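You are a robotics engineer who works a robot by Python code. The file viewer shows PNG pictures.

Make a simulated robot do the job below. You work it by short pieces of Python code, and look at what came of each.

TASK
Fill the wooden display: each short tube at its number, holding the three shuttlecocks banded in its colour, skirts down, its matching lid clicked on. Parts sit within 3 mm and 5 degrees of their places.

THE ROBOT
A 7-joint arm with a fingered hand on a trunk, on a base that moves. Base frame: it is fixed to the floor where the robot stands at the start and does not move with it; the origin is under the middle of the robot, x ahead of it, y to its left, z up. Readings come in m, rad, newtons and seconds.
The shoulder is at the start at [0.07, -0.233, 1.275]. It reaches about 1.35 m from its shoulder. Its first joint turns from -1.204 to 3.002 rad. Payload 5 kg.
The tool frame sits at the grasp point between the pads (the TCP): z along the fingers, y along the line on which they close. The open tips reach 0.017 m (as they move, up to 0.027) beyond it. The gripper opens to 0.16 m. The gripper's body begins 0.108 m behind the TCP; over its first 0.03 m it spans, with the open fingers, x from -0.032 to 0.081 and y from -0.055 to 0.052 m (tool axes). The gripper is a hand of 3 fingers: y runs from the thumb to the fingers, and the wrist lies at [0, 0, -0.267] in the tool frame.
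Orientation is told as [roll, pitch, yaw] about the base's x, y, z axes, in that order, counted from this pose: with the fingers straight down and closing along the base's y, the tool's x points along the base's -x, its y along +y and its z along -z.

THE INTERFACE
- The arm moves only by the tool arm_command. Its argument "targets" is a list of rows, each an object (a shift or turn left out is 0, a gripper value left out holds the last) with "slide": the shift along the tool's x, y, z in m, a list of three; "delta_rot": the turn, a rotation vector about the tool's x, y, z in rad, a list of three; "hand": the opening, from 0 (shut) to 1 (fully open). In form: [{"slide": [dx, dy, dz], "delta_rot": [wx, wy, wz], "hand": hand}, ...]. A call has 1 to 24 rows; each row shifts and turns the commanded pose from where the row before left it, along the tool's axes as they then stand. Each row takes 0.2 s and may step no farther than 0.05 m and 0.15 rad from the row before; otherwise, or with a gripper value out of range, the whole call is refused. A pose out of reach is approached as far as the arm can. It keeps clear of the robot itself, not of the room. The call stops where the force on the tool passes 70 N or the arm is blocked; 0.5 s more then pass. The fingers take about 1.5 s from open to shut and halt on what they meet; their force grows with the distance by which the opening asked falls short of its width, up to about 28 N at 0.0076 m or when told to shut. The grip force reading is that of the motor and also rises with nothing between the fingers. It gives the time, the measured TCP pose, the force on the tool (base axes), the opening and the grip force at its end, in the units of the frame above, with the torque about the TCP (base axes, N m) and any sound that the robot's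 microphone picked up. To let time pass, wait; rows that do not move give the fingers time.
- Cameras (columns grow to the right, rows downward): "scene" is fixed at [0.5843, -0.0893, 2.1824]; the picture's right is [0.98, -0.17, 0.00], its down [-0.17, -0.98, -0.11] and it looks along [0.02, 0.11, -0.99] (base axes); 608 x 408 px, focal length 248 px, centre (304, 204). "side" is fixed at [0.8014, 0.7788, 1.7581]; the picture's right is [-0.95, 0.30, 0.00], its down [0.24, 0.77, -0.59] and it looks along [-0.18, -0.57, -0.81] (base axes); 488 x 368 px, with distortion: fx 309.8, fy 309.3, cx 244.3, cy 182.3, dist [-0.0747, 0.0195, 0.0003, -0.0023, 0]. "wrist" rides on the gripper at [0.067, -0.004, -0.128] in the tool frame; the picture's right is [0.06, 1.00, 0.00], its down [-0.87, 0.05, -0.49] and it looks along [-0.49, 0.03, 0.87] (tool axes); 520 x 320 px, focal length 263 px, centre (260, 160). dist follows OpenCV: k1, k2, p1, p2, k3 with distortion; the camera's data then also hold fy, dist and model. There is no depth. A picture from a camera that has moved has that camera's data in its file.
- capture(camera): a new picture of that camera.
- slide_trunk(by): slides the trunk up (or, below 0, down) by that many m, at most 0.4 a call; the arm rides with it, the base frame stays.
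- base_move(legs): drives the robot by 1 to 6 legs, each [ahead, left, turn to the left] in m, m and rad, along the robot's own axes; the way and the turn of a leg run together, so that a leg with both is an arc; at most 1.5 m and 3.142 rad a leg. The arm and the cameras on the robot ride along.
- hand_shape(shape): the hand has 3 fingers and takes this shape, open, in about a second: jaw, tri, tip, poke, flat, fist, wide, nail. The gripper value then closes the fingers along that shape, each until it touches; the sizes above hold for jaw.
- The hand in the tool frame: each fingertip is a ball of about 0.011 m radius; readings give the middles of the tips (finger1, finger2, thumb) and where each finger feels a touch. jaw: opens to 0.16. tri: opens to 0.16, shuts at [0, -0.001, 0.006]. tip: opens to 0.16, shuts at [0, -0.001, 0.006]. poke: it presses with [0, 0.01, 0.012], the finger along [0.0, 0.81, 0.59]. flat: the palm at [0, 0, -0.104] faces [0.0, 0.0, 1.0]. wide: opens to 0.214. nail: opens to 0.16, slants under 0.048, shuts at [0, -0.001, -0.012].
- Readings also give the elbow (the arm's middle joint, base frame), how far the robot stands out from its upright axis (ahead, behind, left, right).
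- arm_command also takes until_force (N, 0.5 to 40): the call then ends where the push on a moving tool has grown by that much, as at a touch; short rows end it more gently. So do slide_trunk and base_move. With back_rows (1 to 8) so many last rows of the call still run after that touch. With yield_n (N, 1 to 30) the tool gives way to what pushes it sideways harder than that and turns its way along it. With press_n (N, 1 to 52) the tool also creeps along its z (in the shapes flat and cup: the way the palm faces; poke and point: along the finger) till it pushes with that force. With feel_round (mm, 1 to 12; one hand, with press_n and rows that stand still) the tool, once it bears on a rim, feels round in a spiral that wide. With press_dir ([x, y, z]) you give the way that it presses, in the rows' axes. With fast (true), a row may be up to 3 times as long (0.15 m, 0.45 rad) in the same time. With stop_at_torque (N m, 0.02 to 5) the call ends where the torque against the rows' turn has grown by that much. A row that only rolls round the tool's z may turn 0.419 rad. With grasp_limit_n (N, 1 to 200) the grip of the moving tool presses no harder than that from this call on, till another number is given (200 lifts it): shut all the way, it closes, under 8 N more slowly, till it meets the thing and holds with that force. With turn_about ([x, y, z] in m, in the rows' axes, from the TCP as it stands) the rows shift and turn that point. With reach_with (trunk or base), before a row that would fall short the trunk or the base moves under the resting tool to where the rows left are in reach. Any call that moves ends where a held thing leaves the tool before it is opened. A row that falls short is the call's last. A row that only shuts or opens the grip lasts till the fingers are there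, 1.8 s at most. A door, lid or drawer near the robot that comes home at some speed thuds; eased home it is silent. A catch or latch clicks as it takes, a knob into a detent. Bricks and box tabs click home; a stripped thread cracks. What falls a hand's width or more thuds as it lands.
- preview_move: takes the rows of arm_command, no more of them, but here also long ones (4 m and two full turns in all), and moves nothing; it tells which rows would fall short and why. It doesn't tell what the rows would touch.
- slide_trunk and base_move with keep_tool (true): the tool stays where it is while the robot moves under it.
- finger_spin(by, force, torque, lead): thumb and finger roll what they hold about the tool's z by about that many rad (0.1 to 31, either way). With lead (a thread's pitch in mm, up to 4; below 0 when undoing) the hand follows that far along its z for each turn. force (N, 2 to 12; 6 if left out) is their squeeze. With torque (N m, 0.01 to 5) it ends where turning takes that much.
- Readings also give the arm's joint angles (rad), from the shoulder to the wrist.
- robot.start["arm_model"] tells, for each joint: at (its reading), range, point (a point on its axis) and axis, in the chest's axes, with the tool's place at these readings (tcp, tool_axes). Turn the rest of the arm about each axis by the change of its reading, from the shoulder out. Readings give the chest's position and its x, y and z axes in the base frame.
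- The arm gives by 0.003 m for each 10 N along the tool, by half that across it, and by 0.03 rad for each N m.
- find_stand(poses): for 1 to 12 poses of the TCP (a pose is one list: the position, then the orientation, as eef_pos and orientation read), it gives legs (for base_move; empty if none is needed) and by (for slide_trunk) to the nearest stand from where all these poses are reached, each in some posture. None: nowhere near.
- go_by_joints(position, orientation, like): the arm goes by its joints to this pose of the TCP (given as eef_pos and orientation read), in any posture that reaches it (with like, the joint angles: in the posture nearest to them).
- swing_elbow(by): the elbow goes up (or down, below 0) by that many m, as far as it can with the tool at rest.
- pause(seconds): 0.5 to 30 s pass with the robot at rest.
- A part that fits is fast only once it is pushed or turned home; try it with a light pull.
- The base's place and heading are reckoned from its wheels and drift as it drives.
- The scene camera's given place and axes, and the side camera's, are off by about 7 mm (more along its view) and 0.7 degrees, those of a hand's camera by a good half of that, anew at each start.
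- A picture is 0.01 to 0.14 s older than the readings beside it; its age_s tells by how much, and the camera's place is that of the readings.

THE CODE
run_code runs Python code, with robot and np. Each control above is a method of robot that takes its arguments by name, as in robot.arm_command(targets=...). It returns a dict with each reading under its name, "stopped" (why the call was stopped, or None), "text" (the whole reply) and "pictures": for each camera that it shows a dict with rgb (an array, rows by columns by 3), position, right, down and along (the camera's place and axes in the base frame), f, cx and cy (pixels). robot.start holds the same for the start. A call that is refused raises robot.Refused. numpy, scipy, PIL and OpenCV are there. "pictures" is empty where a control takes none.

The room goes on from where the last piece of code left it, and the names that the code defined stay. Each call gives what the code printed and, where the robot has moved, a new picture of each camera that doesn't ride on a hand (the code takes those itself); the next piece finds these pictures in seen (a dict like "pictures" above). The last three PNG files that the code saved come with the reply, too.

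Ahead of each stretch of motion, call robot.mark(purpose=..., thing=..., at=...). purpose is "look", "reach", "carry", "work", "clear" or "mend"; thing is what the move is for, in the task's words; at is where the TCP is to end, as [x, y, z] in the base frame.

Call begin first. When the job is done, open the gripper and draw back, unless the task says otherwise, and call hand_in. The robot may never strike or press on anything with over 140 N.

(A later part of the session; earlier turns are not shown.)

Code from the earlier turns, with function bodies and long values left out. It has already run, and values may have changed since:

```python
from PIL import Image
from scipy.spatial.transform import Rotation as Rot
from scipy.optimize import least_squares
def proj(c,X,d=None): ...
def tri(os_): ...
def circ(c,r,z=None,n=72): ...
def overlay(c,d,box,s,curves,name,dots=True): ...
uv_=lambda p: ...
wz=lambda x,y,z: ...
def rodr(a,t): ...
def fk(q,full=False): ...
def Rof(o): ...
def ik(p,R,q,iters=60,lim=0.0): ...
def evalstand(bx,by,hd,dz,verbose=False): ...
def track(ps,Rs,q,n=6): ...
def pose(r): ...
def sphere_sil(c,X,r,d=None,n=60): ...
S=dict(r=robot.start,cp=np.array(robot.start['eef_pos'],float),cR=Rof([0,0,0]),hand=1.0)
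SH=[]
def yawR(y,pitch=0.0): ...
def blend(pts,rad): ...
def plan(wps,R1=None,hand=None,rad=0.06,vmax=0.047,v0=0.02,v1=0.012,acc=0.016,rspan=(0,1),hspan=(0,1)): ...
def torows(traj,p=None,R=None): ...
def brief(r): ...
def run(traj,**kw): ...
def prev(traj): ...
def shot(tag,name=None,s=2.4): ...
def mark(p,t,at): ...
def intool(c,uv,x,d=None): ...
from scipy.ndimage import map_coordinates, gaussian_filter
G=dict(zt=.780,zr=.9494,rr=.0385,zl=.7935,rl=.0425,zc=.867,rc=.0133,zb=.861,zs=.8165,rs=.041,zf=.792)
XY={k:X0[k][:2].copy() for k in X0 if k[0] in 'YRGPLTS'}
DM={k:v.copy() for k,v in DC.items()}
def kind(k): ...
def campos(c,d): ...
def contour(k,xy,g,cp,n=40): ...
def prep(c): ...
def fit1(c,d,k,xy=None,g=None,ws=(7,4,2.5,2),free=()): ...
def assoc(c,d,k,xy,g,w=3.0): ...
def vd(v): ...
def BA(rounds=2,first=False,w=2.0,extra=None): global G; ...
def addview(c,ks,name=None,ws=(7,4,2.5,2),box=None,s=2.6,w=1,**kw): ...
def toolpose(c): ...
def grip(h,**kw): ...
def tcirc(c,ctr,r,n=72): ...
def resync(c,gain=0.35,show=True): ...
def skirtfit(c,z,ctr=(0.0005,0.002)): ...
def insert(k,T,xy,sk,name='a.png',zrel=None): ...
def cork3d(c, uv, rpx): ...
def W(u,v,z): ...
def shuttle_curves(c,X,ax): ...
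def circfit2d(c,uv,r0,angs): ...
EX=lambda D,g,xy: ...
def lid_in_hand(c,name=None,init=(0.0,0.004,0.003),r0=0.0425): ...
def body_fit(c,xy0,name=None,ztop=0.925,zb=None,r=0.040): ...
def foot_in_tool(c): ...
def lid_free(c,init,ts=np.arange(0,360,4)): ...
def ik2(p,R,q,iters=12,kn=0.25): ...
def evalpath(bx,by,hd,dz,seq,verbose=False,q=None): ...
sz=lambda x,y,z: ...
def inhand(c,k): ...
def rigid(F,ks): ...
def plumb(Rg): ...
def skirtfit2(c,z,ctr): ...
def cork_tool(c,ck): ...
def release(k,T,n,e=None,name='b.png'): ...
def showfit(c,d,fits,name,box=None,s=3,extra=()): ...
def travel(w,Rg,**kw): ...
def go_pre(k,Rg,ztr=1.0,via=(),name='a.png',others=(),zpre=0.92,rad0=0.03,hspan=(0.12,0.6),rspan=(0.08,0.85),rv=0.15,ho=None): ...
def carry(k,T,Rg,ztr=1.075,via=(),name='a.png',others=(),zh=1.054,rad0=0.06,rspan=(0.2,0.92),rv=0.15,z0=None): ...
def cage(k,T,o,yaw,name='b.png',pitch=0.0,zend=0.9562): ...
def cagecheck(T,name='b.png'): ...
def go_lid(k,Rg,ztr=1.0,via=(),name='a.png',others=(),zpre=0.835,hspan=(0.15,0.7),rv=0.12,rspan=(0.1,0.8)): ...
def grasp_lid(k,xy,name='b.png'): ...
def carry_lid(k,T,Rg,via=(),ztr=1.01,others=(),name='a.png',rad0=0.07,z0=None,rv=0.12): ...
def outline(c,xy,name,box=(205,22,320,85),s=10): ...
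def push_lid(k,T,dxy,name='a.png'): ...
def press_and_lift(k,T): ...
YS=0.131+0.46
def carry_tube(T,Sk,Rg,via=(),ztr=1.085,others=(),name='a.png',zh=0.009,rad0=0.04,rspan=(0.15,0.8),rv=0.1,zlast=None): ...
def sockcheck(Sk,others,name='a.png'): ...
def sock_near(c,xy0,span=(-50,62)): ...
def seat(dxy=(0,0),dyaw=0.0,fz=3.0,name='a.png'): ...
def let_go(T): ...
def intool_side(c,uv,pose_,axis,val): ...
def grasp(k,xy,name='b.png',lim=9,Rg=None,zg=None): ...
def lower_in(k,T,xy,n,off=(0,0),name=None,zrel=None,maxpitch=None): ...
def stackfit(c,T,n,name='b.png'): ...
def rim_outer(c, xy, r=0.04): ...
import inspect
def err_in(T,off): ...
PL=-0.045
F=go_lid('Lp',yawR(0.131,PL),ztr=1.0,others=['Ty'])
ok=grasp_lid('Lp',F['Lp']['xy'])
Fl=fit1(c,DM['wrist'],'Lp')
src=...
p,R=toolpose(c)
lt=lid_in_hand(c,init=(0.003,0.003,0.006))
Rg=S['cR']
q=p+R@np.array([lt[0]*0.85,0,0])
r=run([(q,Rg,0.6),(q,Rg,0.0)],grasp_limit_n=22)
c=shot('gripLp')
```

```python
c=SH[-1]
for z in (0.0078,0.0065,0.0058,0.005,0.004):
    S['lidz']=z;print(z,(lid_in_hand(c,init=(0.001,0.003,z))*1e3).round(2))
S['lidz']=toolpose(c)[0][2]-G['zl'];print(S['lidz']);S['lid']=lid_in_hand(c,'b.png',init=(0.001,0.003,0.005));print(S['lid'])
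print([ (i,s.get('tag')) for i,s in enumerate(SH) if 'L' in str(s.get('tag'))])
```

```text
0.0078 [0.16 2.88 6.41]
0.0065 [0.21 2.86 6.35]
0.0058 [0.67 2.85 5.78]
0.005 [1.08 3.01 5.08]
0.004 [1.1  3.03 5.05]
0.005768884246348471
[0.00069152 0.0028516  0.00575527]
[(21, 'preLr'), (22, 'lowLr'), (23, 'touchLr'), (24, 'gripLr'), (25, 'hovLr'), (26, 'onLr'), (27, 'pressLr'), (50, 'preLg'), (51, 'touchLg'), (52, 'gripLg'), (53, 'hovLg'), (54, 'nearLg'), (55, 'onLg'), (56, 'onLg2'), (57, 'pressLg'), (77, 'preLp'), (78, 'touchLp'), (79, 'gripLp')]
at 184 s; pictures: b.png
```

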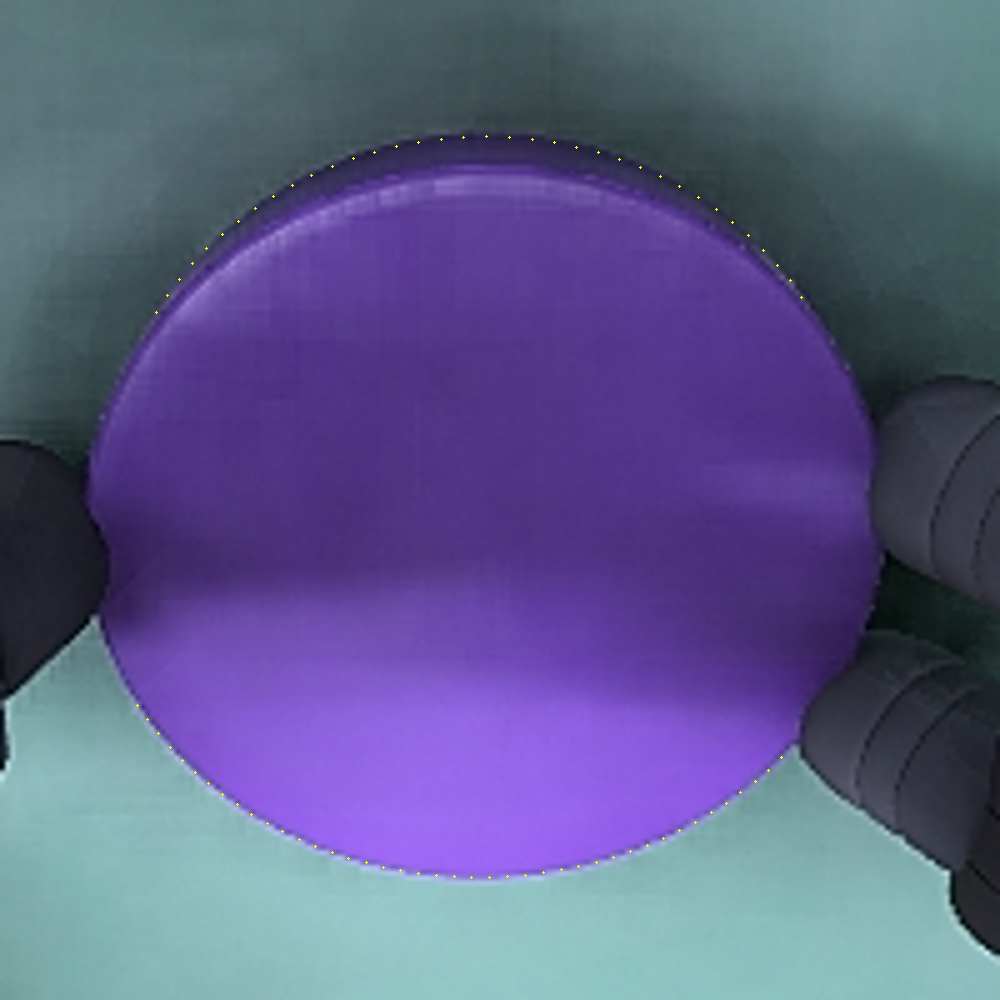

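```python
S['lidz']=0.0053;S['lid']=lid_in_hand(SH[-1],init=(0.001,0.003,0.005));print(S['lid'])
b=carry_lid('Lp','Tp',yawR(0.131,PL),others=['Y3'])
outline(SH[-1],b,'c.png')
c=SH[-1];p,R=toolpose(c);print('lid-XY',(((p+R@S['lid'])[:2]-XY['Tp'])*1e3).round(1))
```

```text
[0.00096843 0.00292882 0.00531897]
t 187.9 pos [0.9254, 0.5361, 0.9872] ori [-0.001, -0.048, 0.133] err [-0.8  1.2  3.2] [-0.001 -0.003  0.002] F [-0.3, 1.3, -0.9] w 0.0772 21.9 stop None
    touch: [[0.013, 0.0443, 0.0053], [-0.014, 0.0436, 0.0059], [0.0009, -0.0412, 0.0055]] | joints allow a turn about the tool's z of: [2.094, -4.363]
cam-derived err [-0.2  0.8  5. ] [ 2.5 -5.3  1.7]
{'Y3': ((0.5, 0.1), 32)}
lid in hand [0.6 2.7 5.4] body-XY [2.8 1.2] lid-body [-2.7 -0.4] tilt [-0.2  0.7]
lid-XY [0.  0.8]
at 188 s; pictures: scene, side, b.png, a.png, c.png
```

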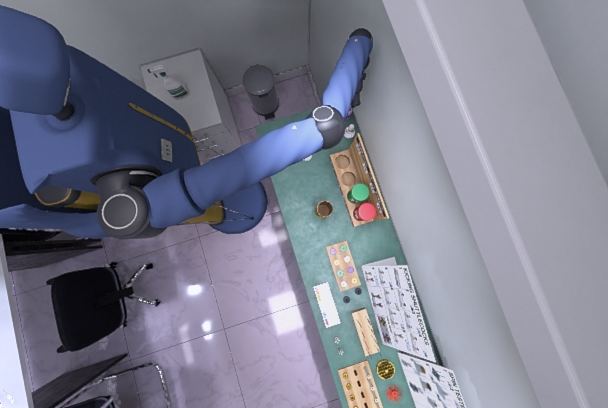

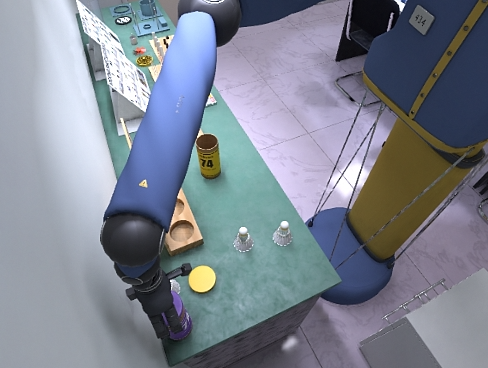

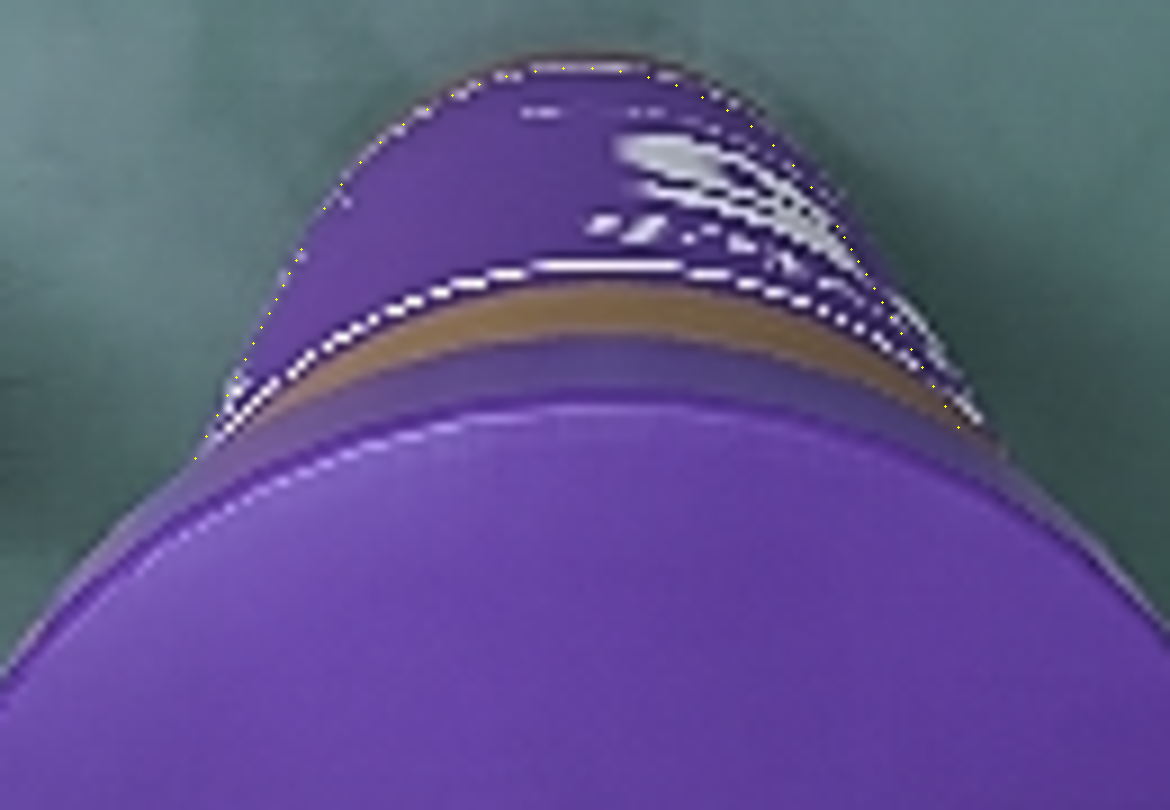

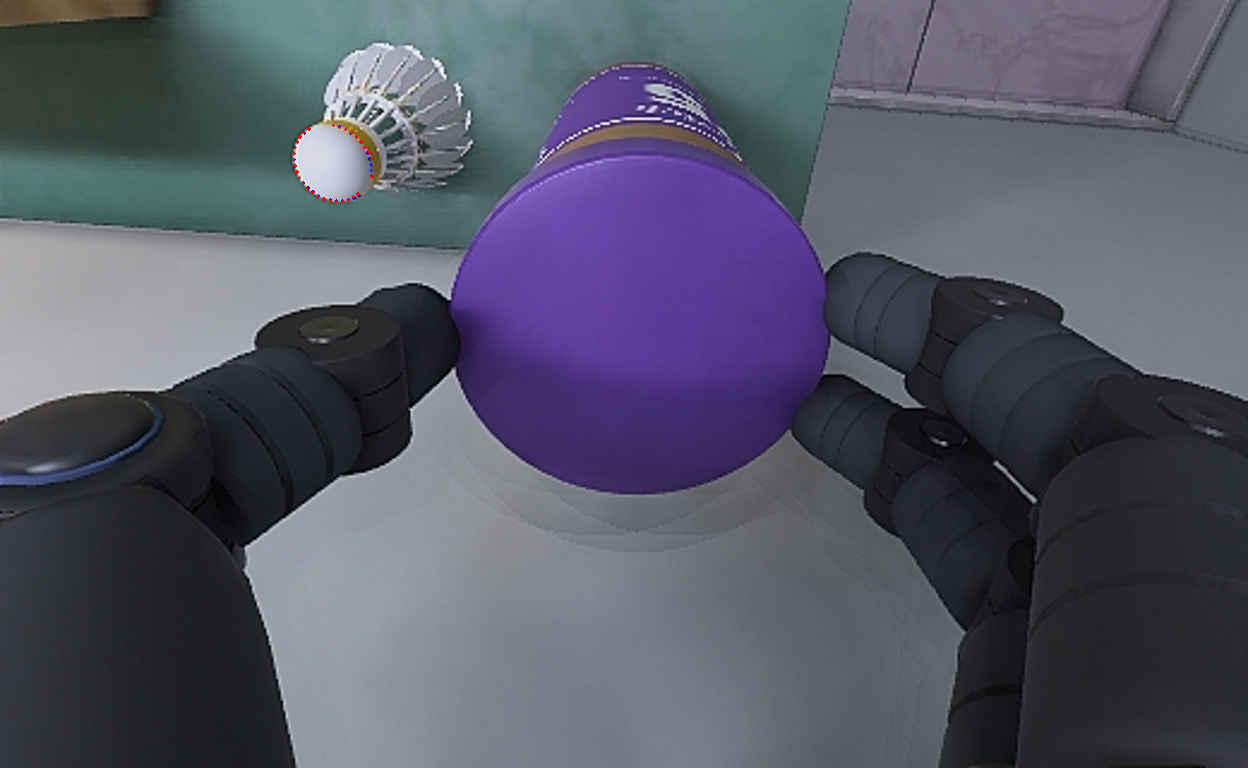

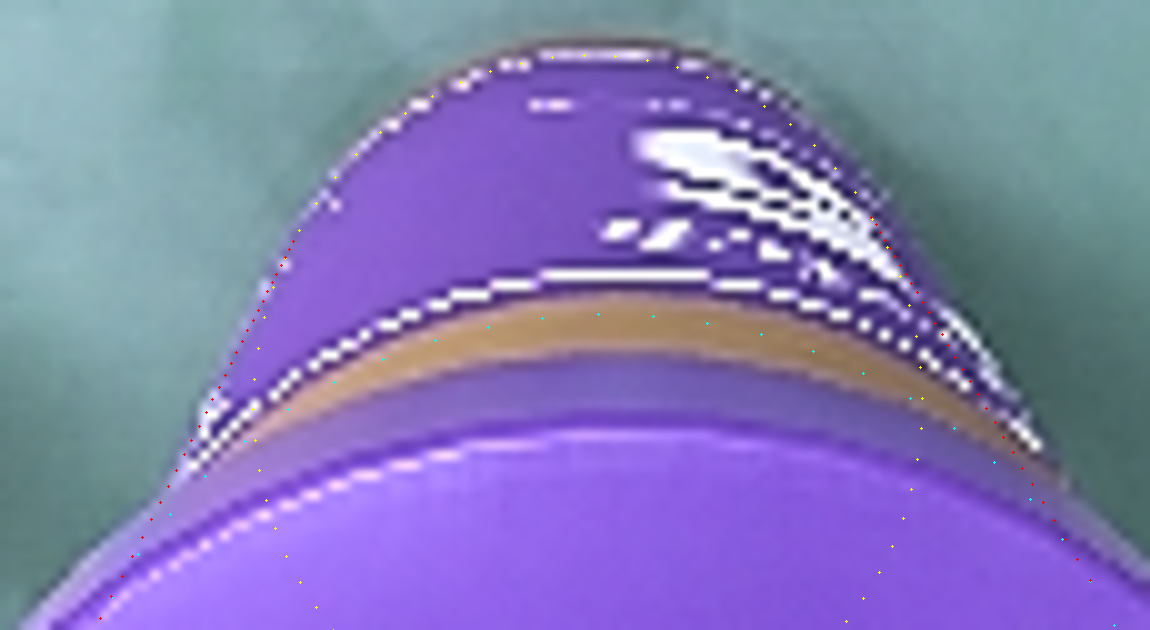

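```python
def band_fit(c,xy0,zb=0.9295,span=48):
    prep(c);d=DM['wrist'];cp=campos(c,d);xy=xy0.copy();im=c['rgb'].astype(float)+12;ch=im/im.sum(2,keepdims=True)*600;ch=np.stack([gaussian_filter(ch[...,i],0.5) for i in range(3)],-1)
    for w_ in (2.5,1.3):
        v=cp[:2]-xy;a0=np.arctan2(v[1],v[0]);A=a0+np.radians(np.linspace(-span,span,33));N=np.c_[np.cos(A),np.sin(A),0*A]
        model=lambda xy:np.r_[xy,zb]+0.040*N
        u=proj(c,model(xy),d);nr=proj(c,model(xy)+1e-3*N,d)-u;nr/=np.linalg.norm(nr,axis=1)[:,None]
        s=np.arange(-w_-1,w_+1.01,0.1);pts=u[:,None]+s[None,:,None]*nr[:,None]
        pr=np.stack([map_coordinates(ch[...,i],[pts[...,1]-.5,pts[...,0]-.5],order=3,mode='nearest') for i in range(3)],-1)
        ref=pr[10:23,:8].mean((0,1));dd=np.linalg.norm(pr-ref,axis=2);g=dd[:,15:-5]-dd[:,5:-15];j=g.argmax(1);e=u+s[10:-10][j][:,None]*nr
        res=least_squares(lambda x:((proj(c,model(x*1e-3),d)-e)*nr).sum(1),xy*1e3,loss='soft_l1',f_scale=.3);xy=res.x*1e-3
    return xy,np.median(np.abs(res.fun))
for i,c in enumerate(SH):
    t=c.get('tag')
    if t and (t.startswith('relP') or t in('hovTp','inTp')):
        rim=fit1(c,DM['wrist'],'Tp',ws=(4,2.5,2))['xy'];bb,rr=band_fit(c,rim);print(i,t,'rim-XY',((rim-XY['Tp'])*1e3).round(1),'band-rim',((bb-rim)*1e3).round(1),round(rr,2))
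for i in (25,26,27,53,54,55,56,57,len(SH)-1):
    c=SH[i];p,R=toolpose(c);lid=S['lid'] if i>70 else None
    if lid is None:
        old=(S['lidR'],S['lidz']);S['lidR']=toolpose(SH[24 if i<30 else 52])[1];S['lidz']=0.0053;lid=lid_in_hand(c);S['lidR'],S['lidz']=old
    else: lid=lid_in_hand(c)
    L=(p+R@lid)[:2];bb,rr=band_fit(c,L);print(i,c['tag'],p[2].round(4),(lid*1e3).round(1),'lid-band',((L-bb)*1e3).round(1),round(rr,2))
outline(SH[-1],bb,'c.png');print((bb-XY['Tp'])*1e3)
```

```text
64 hovTp rim-XY [ 0.4 -0.9] band-rim [-0.7  0.3] 0.55
65 inTp rim-XY [0.9 0.3] band-rim [0.8 0.1] 0.06
66 relP3 rim-XY [0.9 0.3] band-rim [0.7 0.2] 0.18
69 hovTp rim-XY [ 0.2 -0.7] band-rim [-0.7 -0. ] 0.48
70 inTp rim-XY [0.7 0.1] band-rim [-0.  -0.9] 0.95
71 relP2 rim-XY [0.6 0.3] band-rim [0.8 0.2] 0.15
74 hovTp rim-XY [ 0.3 -1.2] band-rim [-0.1 -0.1] 0.54
75 inTp rim-XY [-0.2  1.2] band-rim [0.9 0.2] 0.16
76 relP1 rim-XY [-0.  0.] band-rim [0.8 0.3] 0.11
25 hovLr 0.9825 [-1.2  3.8  5.7] lid-band [1.5 0.7] 0.51
26 onLr 0.9566 [-0.8  3.7  5.3] lid-band [ 0.1 -1.6] 0.7
27 pressLr 0.9571 [-1.5  3.5  5.3] lid-band [-0.8 -0.5] 1.12
53 hovLg 0.9837 [-0.6  3.   7.2] lid-band [-0.6 -0.2] 0.47
54 nearLg 0.9735 [-0.7  2.9  7.3] lid-band [-1. -0.] 0.7
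55 onLg 0.968 [-0.7  2.8  7.2] lid-band [ 0.1 -0.5] 0.72
56 onLg2 0.9593 [-0.6  2.7  6.9] lid-band [ 1.2 -0.3] 0.59
57 pressLg 0.957 [-1.   2.6  6.5] lid-band [ 0.4 -0.2] 0.68
80 hovLp 0.989 [0.6 2.8 5.4] lid-band [ 0.6 -1. ] 0.18
[-0.19136583  1.66652671]
at 188 s; pictures: c.png
```

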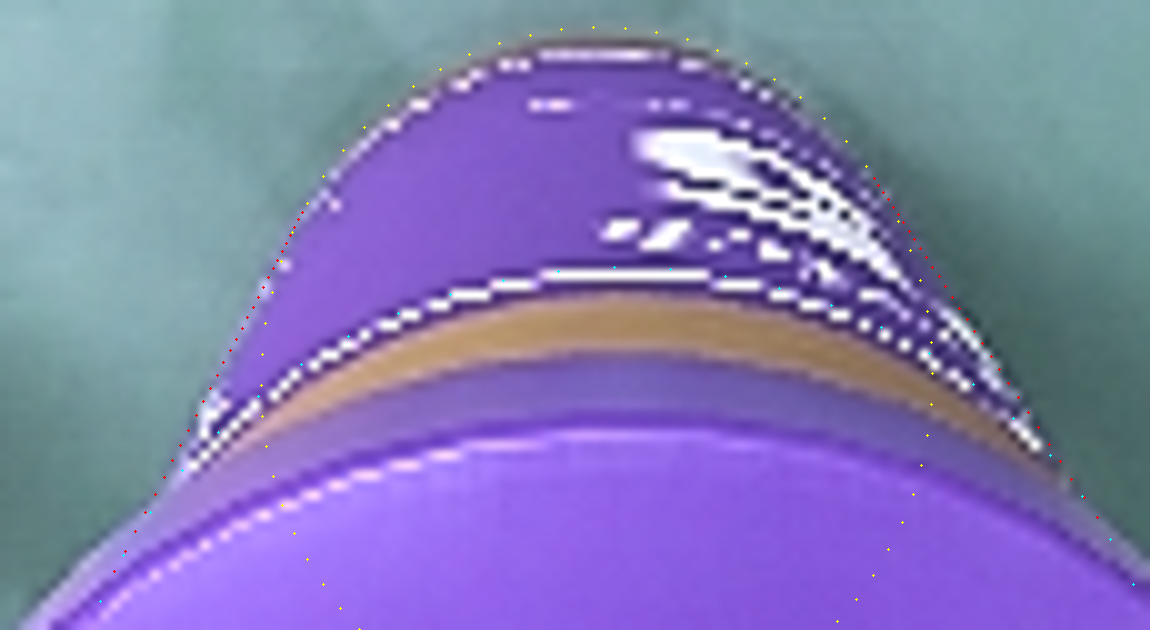

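```python
def band_fit(c,xy0,zb=0.935,span=45,col='p',free_z=False):
    prep(c);d=DM['wrist'];cp=campos(c,d);xy=xy0.copy();im=np.stack([gaussian_filter(c['rgb'][...,i].astype(float),0.4) for i in range(3)],-1)
    f=(im[...,0]-im[...,2]) if col=='p' else (im[...,2]-0.5*im[...,0])
    for w_ in (4,1.5):
        v=cp[:2]-xy;a0=np.arctan2(v[1],v[0]);A=a0+np.radians(np.linspace(-span,span,41));N=np.c_[np.cos(A),np.sin(A),0*A]
        model=lambda xy,z=zb:np.r_[xy,z]+0.040*N
        u=proj(c,model(xy),d);nr=proj(c,model(xy)+1e-3*N,d)-u;nr/=np.linalg.norm(nr,axis=1)[:,None]
        s=np.arange(-w_-1,w_+1.01,0.1);pts=u[:,None]+s[None,:,None]*nr[:,None]
        pr=map_coordinates(f,[pts[...,1]-.5,pts[...,0]-.5],order=3,mode='nearest');g=-(pr[:,15:-5]-pr[:,5:-15]);j=g.argmax(1);e=u+s[10:-10][j][:,None]*nr
        if free_z:
            res=least_squares(lambda x:((proj(c,model(xy0+[0,x[0]*1e-3],x[1]*1e-3),d)-e)*nr).sum(1),[0,zb*1e3],loss='soft_l1',f_scale=.3);zb=res.x[1]*1e-3
        else:
            res=least_squares(lambda x:((proj(c,model(x*1e-3),d)-e)*nr).sum(1),xy*1e3,loss='soft_l1',f_scale=.3);xy=res.x*1e-3
    return (res.x if free_z else xy),np.median(np.abs(res.fun))
for i in (64,65,66,69,71,74,75,76):
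    c=SH[i];rim=fit1(c,DM['wrist'],'Tp',ws=(4,2.5,2))['xy'];x,rr=band_fit(c,rim,free_z=True);bb,r2=band_fit(c,rim,0.936)
    print(i,c['tag'],toolpose(c)[0][2].round(4),'dy,z',x.round(1),round(rr,2),'band-rim',((bb-rim)*1e3).round(1),round(r2,2))
c=SH[-1];p,R=toolpose(c);L=(p+R@lid_in_hand(c))[:2];bb,rr=band_fit(c,L,0.936);print('lid-band',(L-bb)*1e3,rr,'band-XY',(bb-XY['Tp'])*1e3)
overlay(c,DM['wrist'],(205,22,320,85),10,[(circ(np.r_[bb,0.936],0.040),'cyan'),(circ(np.r_[bb,G['zt']],0.040),'yellow')],'c.png')
```

```text
64 hovTp 1.0539 dy,z [3.000e-01 9.312e+02] 0.2 band-rim [-0.6  0.1] 0.1
65 inTp 0.9677 dy,z [-1.000e-01  9.343e+02] 0.11 band-rim [-0.3 -0.2] 0.14
66 relP3 0.9675 dy,z [  0.  934.5] 0.11 band-rim [-0.3 -0. ] 0.15
69 hovTp 1.053 dy,z [ -0.  933.3] 0.14 band-rim [-0.4 -0. ] 0.15
71 relP2 0.9671 dy,z [-1.000e-01  9.345e+02] 0.09 band-rim [-0.3 -0.2] 0.12
74 hovTp 1.0555 dy,z [-2.000e-01  9.355e+02] 0.28 band-rim [ 0.  -0.1] 0.22
75 inTp 0.9654 dy,z [-1.000e-01  9.344e+02] 0.11 band-rim [-0.3 -0.2] 0.1
76 relP1 0.9654 dy,z [  0.  934.1] 0.1 band-rim [-0.4 -0.1] 0.11
lid-band [ 0.16818527 -0.91533851] 0.19989859271207627 band-XY [0.25000509 1.60674306]
at 188 s; pictures: c.png
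```

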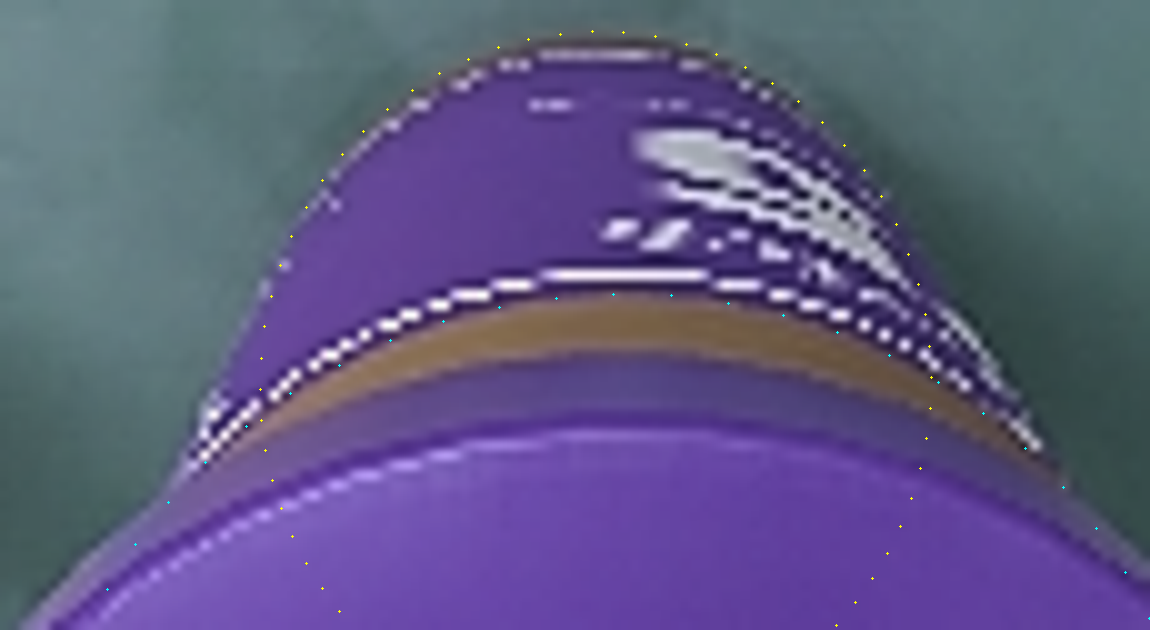

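```python
src=inspect.getsource(band_fit).replace("f=(im[...,0]-im[...,2]) if col=='p' else (im[...,2]-0.5*im[...,0])","f={'p':im[...,0]-im[...,2],'g':im[...,0]-im[...,1],'r':im[...,1]*1.3-im[...,0],'y':im[...,2]-0.45*im[...,0]}[col]")
exec(src)
old=(S['lidR'],S['lidz'])
for i in (25,53,54,55,56):
    c=SH[i];p,R=toolpose(c);S['lidR']=toolpose(SH[24 if i<30 else 52])[1];S['lidz']=0.0053 if i<30 else 0.0065;lid=lid_in_hand(c,init=(-0.001,0.003,0.006))
    L=(p+R@lid)[:2];bb,rr=band_fit(c,L,0.9343,col='r' if i<30 else 'g',span=35);print(i,c['tag'],p.round(4),(lid*1e3).round(1),'lid-band',((L-bb)*1e3).round(1),round(rr,2),L.round(4))
S['lidR'],S['lidz']=old
c=SH[-1];p,R=toolpose(c);L=(p+R@lid_in_hand(c))[:2];bb,rr=band_fit(c,L,0.9343);print('lid-band',(L-bb)*1e3,rr,'band-XY',(bb-XY['Tp'])*1e3)
```

```text
25 hovLr [0.724  0.1277 0.9825] [-1.6  3.8  6.1] lid-band [1.5 1.4] 0.45 [0.7252 0.1317]
53 hovLg [0.4748 0.4816 0.9837] [-0.5  3.   7.2] lid-band [1.9 1. ] 0.35 [0.475  0.4847]
54 nearLg [0.4763 0.4783 0.9735] [-0.7  2.9  7.3] lid-band [-2.1  0.4] 0.62 [0.4767 0.4814]
55 onLg [0.4763 0.4799 0.968 ] [-0.6  2.8  7.2] lid-band [-1.4  1. ] 0.38 [0.4766 0.4828]
56 onLg2 [0.4743 0.4816 0.9593] [-0.6  2.7  6.9] lid-band [0. 1.] 0.39 [0.4746 0.4845]
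lid-band [-0.09944017 -1.24283059] 0.11735822659538402 band-XY [0.51763053 1.93423515]
at 188 s; pictures: none, as the robot has not moved
```

```python
resync(SH[-1],gain=1.0)
snap=push_lid('Lp','Tp',np.array([0.0001,0.0011]))
print(S['r']['text'][-600:])
```

```text
cam-derived err [-0.1  0.5  3.2] [ 2.5 -5.3  1.7]
t 190.8 pos [0.926, 0.5372, 0.9586] ori [0.0, -0.047, 0.135] err [-0.1  0.4  7.6] [ 0.    -0.002  0.004] F [-0.2, 0.3, 2.4] w 0.0771 22.0 stop stopped in row 11: the force on the tool changed by as much as was asked; the commanded pose now lies on the row's line, as far along as the tool got
    touch: [[0.0132, 0.0441, 0.0056], [-0.014, 0.0428, 0.0063], [0.0008, -0.0401, 0.006]] | joints allow a turn about the tool's z of: [2.094, -4.363] | heard: snap | stopped in row 11: the force on the tool changed by as much as was asked; the commanded pose now lies on the row's line, as far along as the tool got
[0.92667097 0.5358074  0.95905349] snap True [0.01, 0.01, -0.01] lid [1.1 2.8 5.3]
08, -0.0401, 0.006]]
joint angles: [1.529, -0.115, -2.021, 0.906, -1.161, 0.187, 1.068]
elbow: [0.6715, 0.2024, 1.4696]
joints allow a turn about the tool's z of: [2.094, -4.363]
trunk travel left (down, up): [-0.899, 0.041]
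robot x, y, heading: [0.0418, 0.2593, 0.12]
stands out: [0.96, 0.28, 0.28, 0.311]
chest position: [0.0476, 0.2617, 1.5075]
chest axes: [[0.9926, 0.1209, -0.0055], [-0.1209, 0.9927, 0.0009], [0.0055, -0.0002, 1.0]]
heard: snap
stopped in row 11: the force on the tool changed by as much as was asked; the commanded pose now lies on the row's line, as far along as the tool got
at 191 s; pictures: scene, side, a.png
```

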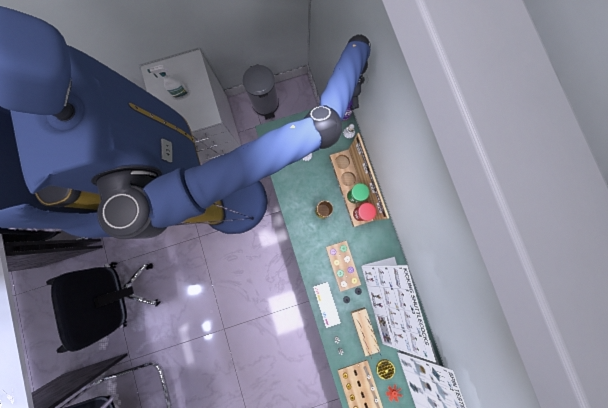

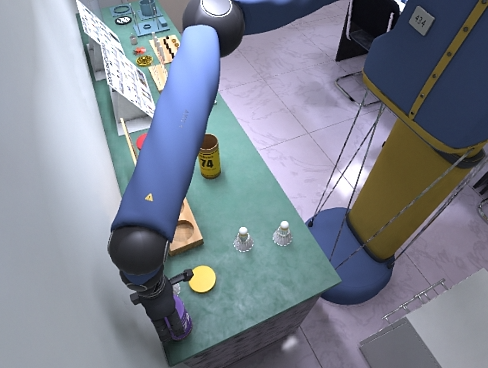

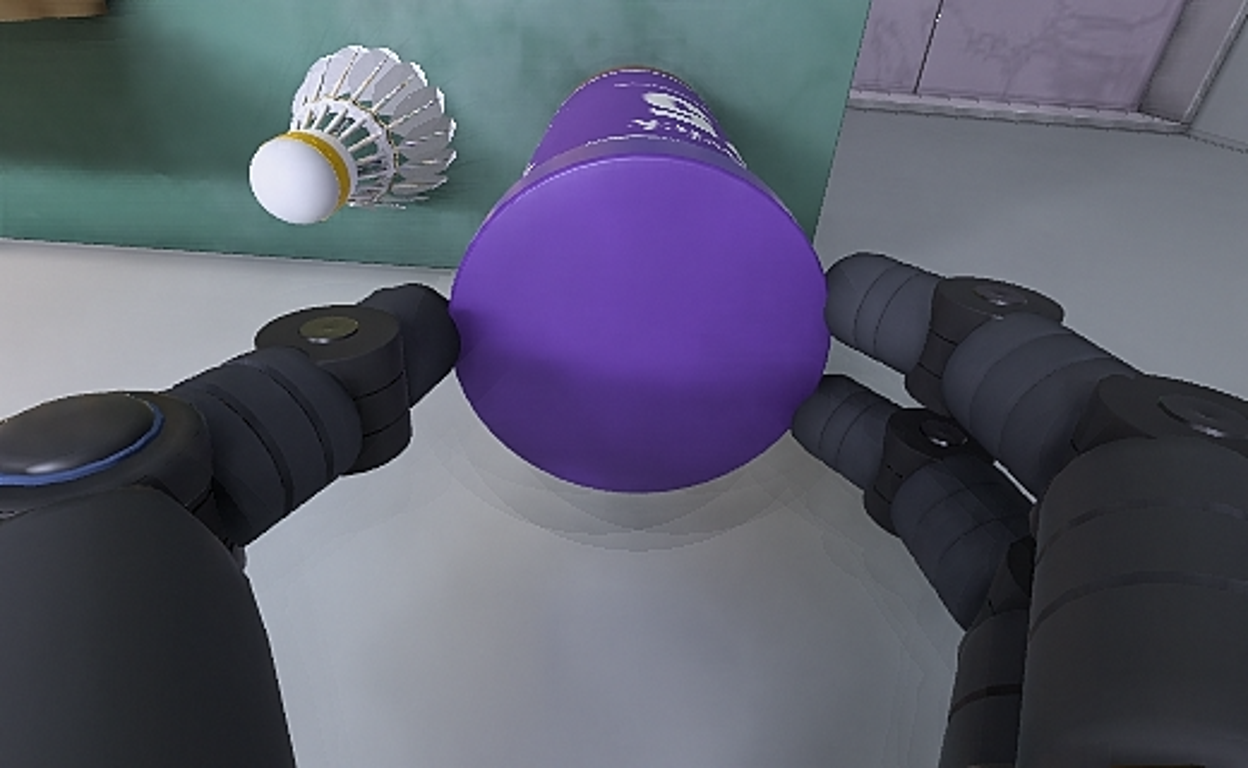

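```python
press_and_lift('Lp','Tp');print(S['r']['force'])
```

```text
t 191.7 pos [0.926, 0.5376, 0.9583] ori [-0.001, -0.051, 0.134] err [-0.7  1.8 -0.8] [-0.    -0.006  0.003] F [0.4, -0.2, 12.0] w 0.0771 21.7 stop None
    mean force: [0.35, -0.09, 7.0] | touch: [[0.013, 0.0446, 0.0054], [-0.0133, 0.0439, 0.0065], [0.001, -0.0392, 0.0059]] | joints allow a turn about the tool's z of: [2.269, -4.363]
pressed z 0.9581
foot [  9.9   2.7 177.1]
t 192.8 pos [0.9265, 0.5371, 0.9776] ori [0.002, -0.049, 0.132] err [-0.2  0.6 -1.5] [ 0.003 -0.004  0.001] F [-0.8, 0.0, 0.1] w 0.0769 22.1 stop None
    touch: [[0.0128, 0.0436, 0.0057], [-0.0138, 0.0431, 0.0057], [0.0006, -0.0399, 0.0055]] | joints allow a turn about the tool's z of: [2.094, -4.363]
cam-derived err [ 0.1 -0.2 -1.1] [ 2.9 -5.1  2.2]
[-0.8, 0.0, 0.1]
at 193 s; pictures: scene, side, a.png
```

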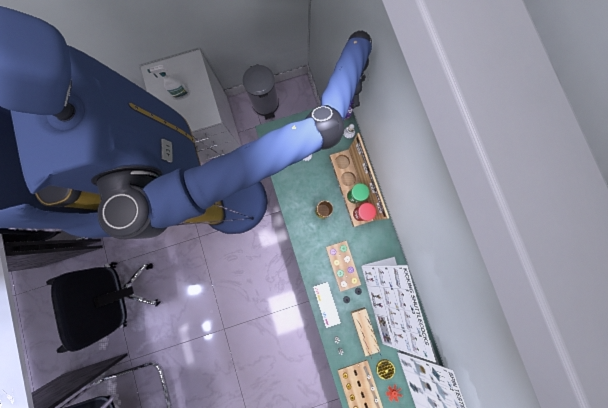

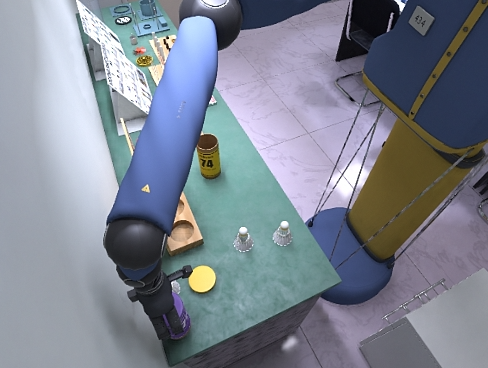

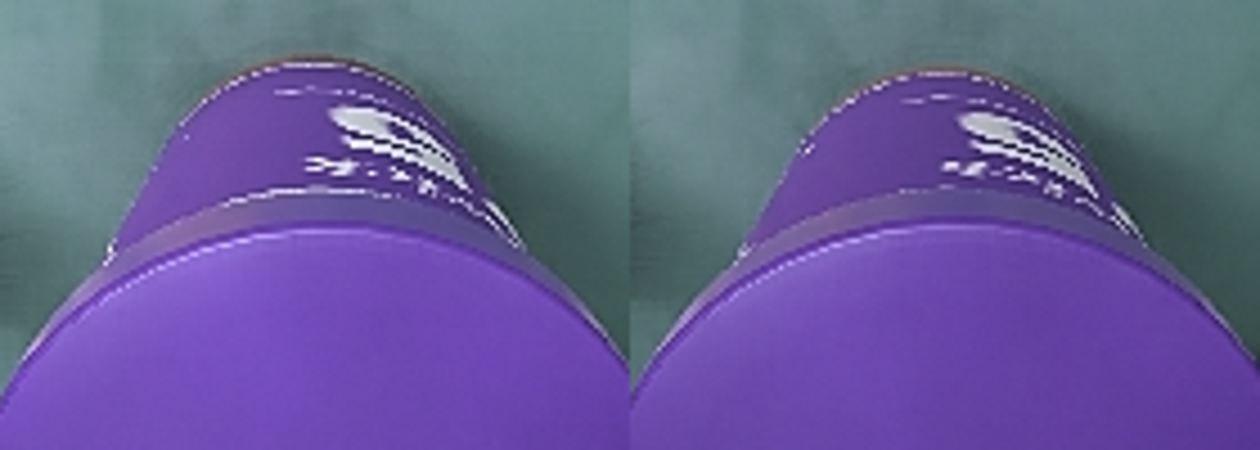

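```python
def foot_img(c):
    # outer silhouette of the tube's foot, in tool frame
    prep(c);d=DM['wrist'];p,R=toolpose(c);im=c['rgb'].astype(float);f=gaussian_filter(im[...,1]-im[...,0],0.5)
    ax=S['foot']-S['lid'];ax/=np.linalg.norm(ax);e1=np.array([1,0,0.])-ax*ax[0];e1/=np.linalg.norm(e1);e2=np.cross(ax,e1)
    A=np.radians(np.linspace(-45,40,35));N=np.outer(np.cos(A),e1)+np.outer(np.sin(A),e2);x=np.zeros(2)
    model=lambda x,r=0.04:p+(S['foot']+x[0]*e1+x[1]*e2+r*N)@R.T
    for w_ in (4,1.5):
        u=proj(c,model(x),d);nr=proj(c,model(x,0.041),d)-u;nr/=np.linalg.norm(nr,axis=1)[:,None]
        s=np.arange(-w_-1,w_+1.01,0.1);pts=u[:,None]+s[None,:,None]*nr[:,None]
        pr=map_coordinates(f,[pts[...,1]-.5,pts[...,0]-.5],order=3,mode='nearest');g=pr[:,15:-5]-pr[:,5:-15];j=g.argmax(1);e=u+s[10:-10][j][:,None]*nr
        res=least_squares(lambda x:((proj(c,model(x*1e-3),d)-e)*nr).sum(1),x*1e3,loss='soft_l1',f_scale=.3);x=res.x*1e-3
    return x[0]*e1+x[1]*e2,np.median(np.abs(res.fun))
a,ra=foot_img(SH[-2]);b,rb=foot_img(SH[-1]);print((a*1e3).round(1),ra,(b*1e3).round(1),rb,SH[-2]['tag'])
print(XY['S2'],XY['S3'],uv_(np.r_[XY['S2'],0]),YS)
```

```text
[ 0.4 -0.2 -0. ] 0.09360667633516136 [-1.9 -0.3  0.1] 0.08868561344792773 pressLp
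[0.87048249 0.15076814] [0.88377861 0.04963846] [0.8827 0.036  0.    ] 0.591
at 193 s; pictures: none, as the robot has not moved
```

```python
S['foot']=S['foot']+b-0.7*a
def plumbT(Rg):
    # tilt so that the tube hangs plumb, allowing for the measured offset of the hand
    p,R=toolpose(SH[-1]);Et=S['cR'].T@R
    a_=Rg@Et@(S['foot']-S['lid']);a_/=np.linalg.norm(a_);return Rot.from_rotvec(np.cross(a_,[0,0,-1.])).as_matrix()@Rg
Rg=plumbT(yawR(YS,PL));print(Rot.from_matrix(Rg@yawR(0).T).as_euler('xyz'))
F=carry_tube('Tp','S2',Rg,via=[W(0.815,0.2,1.085)],ztr=1.085,others=['S1'],zlast=1.05,rspan=(0.3,0.8))
c=SH[-1];p,R=toolpose(c);s=sock_near(c,XY['S2']);fi,_=foot_img(c)
print('sock-XY',((s-XY['S2'])*1e3).round(1),'foot-socket',(((p+R@S['foot'])[:2]-s)*1e3).round(1),'foot img',(fi*1e3).round(1),_)
```

```text
[-1.03449422e-04 -3.37614181e-02  5.91004073e-01]
t 197.2 pos [0.8725, 0.1523, 1.0026] ori [0.0, -0.033, 0.59] err [-0.8  2.7 -1.5] [-0.     0.001 -0.001] F [0.3, -0.2, -0.1] w 0.0769 21.7 stop None
    touch: [[0.0116, 0.0439, 0.0057], [-0.0146, 0.0433, 0.0069], [0.0009, -0.0406, 0.0067]] | joints allow a turn about the tool's z of: [2.443, -3.665]
cam-derived err [ 0.9  2.4 -1.6] [ 2.7  0.2 -2.5]
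{'S1': ((2.6, -2.2), 4)}
foot-socket [0.9 2.9 7.4] lid-socket [1.5 3.3] [0.6548, -0.177, 1.5573]
sock-XY [0.5 0.2] foot-socket [0.4 2.7] foot img [-2.8  0.8  0.1] 0.19407265643721133
at 197 s; pictures: scene, side, a.png, b.png
```

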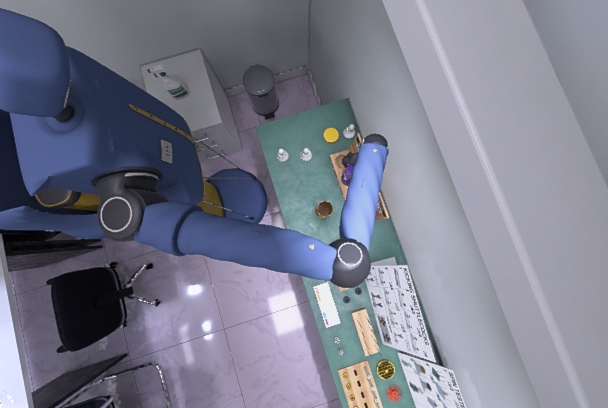

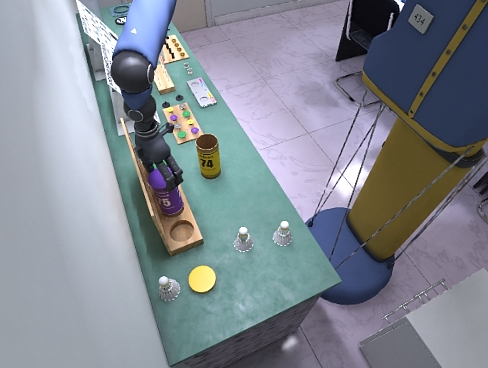

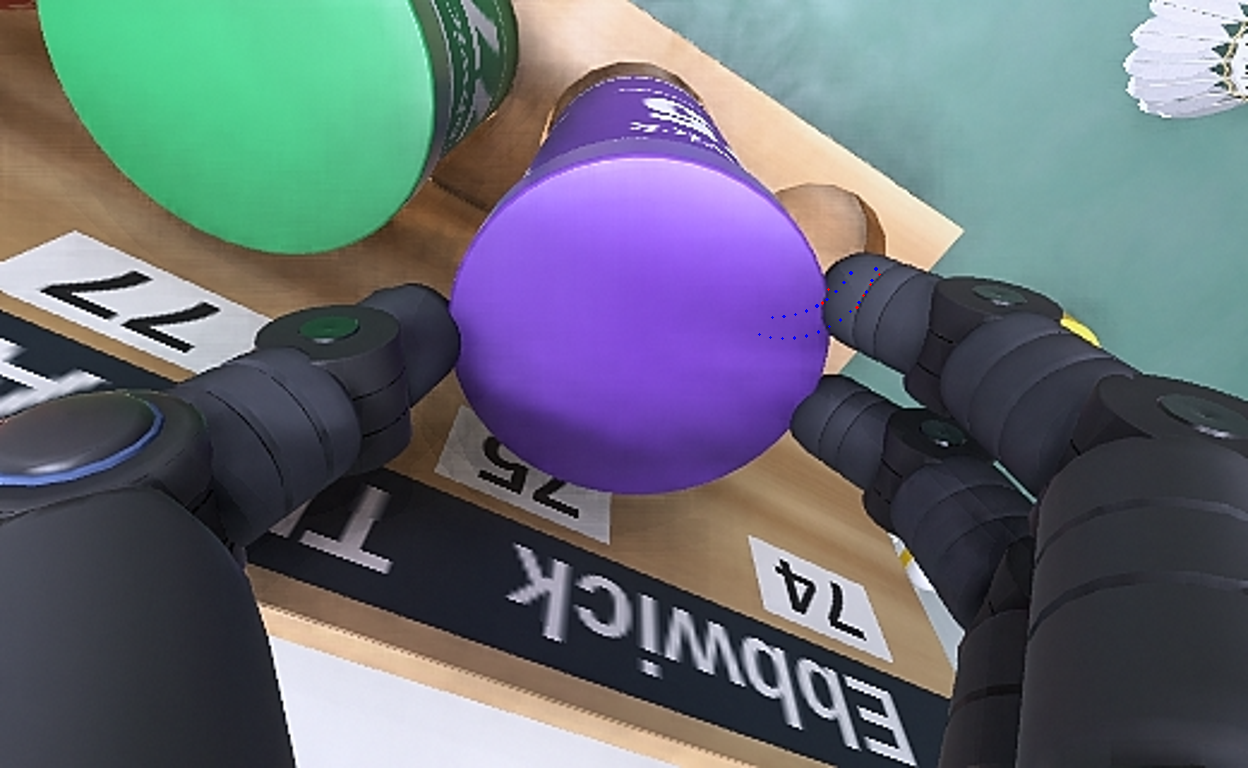

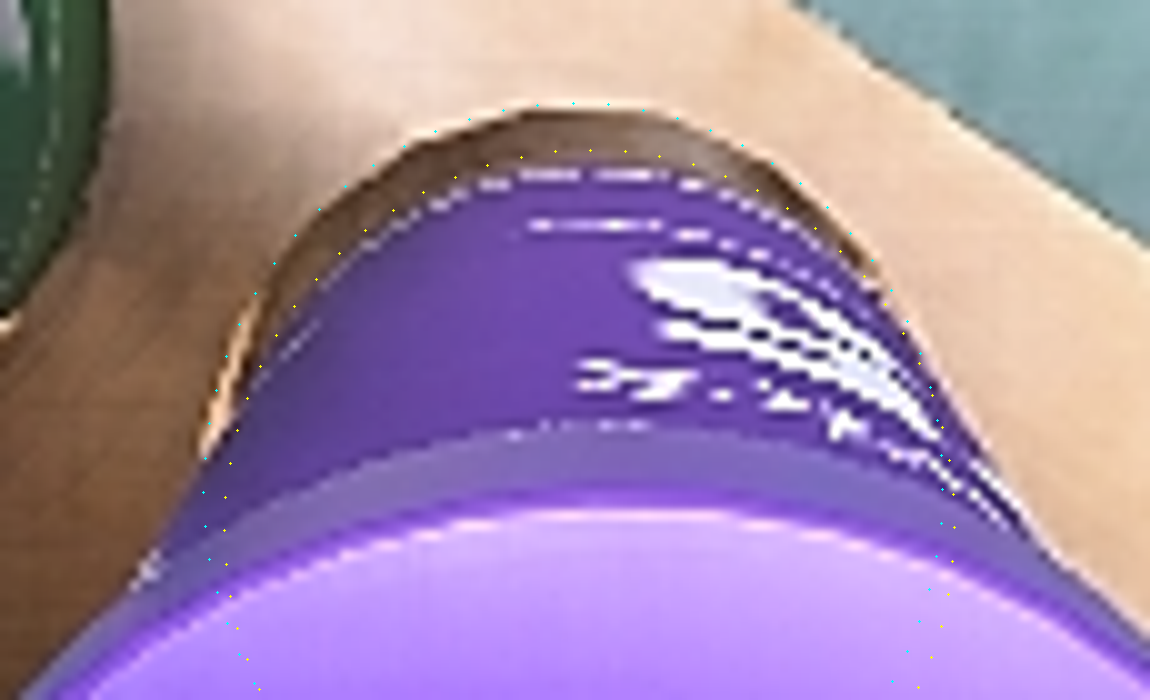

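```python
def line_fit(c,h=0.008,dark=False):
    prep(c);d=DM['wrist'];p,R=toolpose(c);im=c['rgb'].astype(float);f=gaussian_filter(im[...,1],0.5)*(-1 if dark else 1)
    ax=S['foot']-S['lid'];ax/=np.linalg.norm(ax);e1=np.array([1,0,0.])-ax*ax[0];e1/=np.linalg.norm(e1);e2=np.cross(ax,e1)
    A=np.radians(np.linspace(-38,34,45));N=np.outer(np.cos(A),e1)+np.outer(np.sin(A),e2);x=np.zeros(2)
    model=lambda x,r=0.04:p+(S['foot']-ax*h+x[0]*e1+x[1]*e2+r*N)@R.T
    for w_ in (2,1.0):
        u=proj(c,model(x),d);nr=proj(c,model(x,0.041),d)-u;nr/=np.linalg.norm(nr,axis=1)[:,None]
        s=np.arange(-w_-1,w_+1.01,0.1);pts=u[:,None]+s[None,:,None]*nr[:,None]
        pr=map_coordinates(f,[pts[...,1]-.5,pts[...,0]-.5],order=3,mode='nearest');g=2*pr[:,10:-10]-pr[:,20:]-pr[:,:-20];j=g.argmax(1);e=u+s[10:-10][j][:,None]*nr
        res=least_squares(lambda x:((proj(c,model(x*1e-3),d)-e)*nr).sum(1),x*1e3,loss='soft_l1',f_scale=.3);x=res.x*1e-3
    return x[0]*e1+x[1]*e2,np.median(np.abs(res.fun))
L_=[line_fit(c_,0.012) for c_ in SH[-3:]]
for c_,l in zip(SH[-3:],L_): print(c_['tag'],(l[0]*1e3).round(1),round(l[1],2))
a_=np.hstack([c_['rgb'][20:75,225:305] for c_ in SH[-3:]]);Image.fromarray(a_).resize((1440,330),Image.BICUBIC).save('a.png')
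```

```text
pressLp [ 1.9  0.1 -0.1] 0.15
liftTp [-0.  -0.1  0. ] 0.15
hovS2 [-0.6  0.2  0. ] 0.19
at 197 s; pictures: a.png
```

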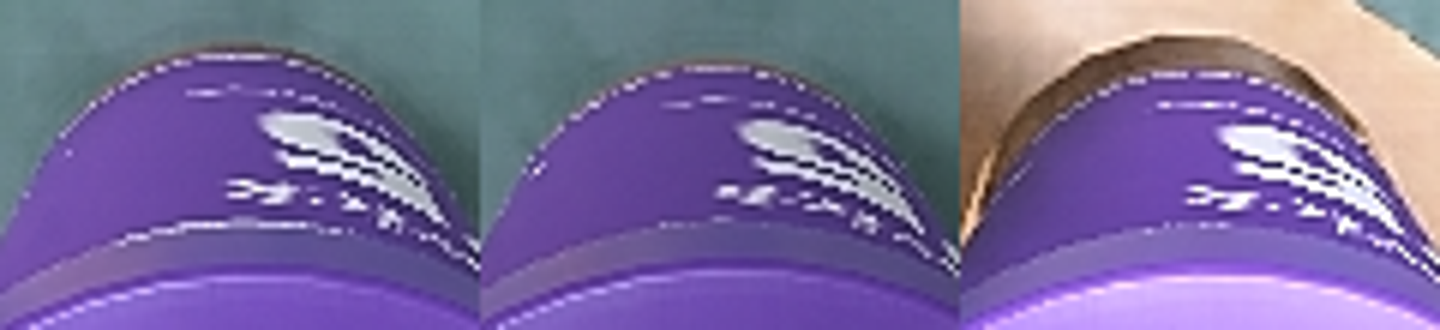

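```python
S['foot']=S['foot']+L_[2][0]-L_[1][0]
c=SH[-1];p,R=toolpose(c);d=(p+R@S['foot'])[:2]-s;print(d*1e3)
h=seat(-d,dyaw=-0.022)
```

```text
[0.66106042 3.23264126]
t 198.5 pos [0.8721, 0.147, 0.9996] ori [-0.004, -0.039, 0.573] err [-1.4 -1.7 38.3] [-0.    -0.007  0.004] F [-0.8, 0.6, 1.5] w 0.0769 22.0 stop stopped in row 3: the force on the tool changed by as much as was asked; the commanded pose now lies on the row's line, as far along as the tool got
    touch: [[0.0129, 0.0439, 0.0057], [-0.0139, 0.0429, 0.0063], [0.0012, -0.0399, 0.0065]] | joints allow a turn about the tool's z of: [2.443, -3.665] | stopped in row 3: the force on the tool changed by as much as was asked; the commanded pose now lies on the row's line, as far along as the tool got
[0.01, 0.01, 0.01]
foot z over floor 0.0306 foot [0.8716 0.1489 0.8216]
at 198 s; pictures: scene, side, a.png
```

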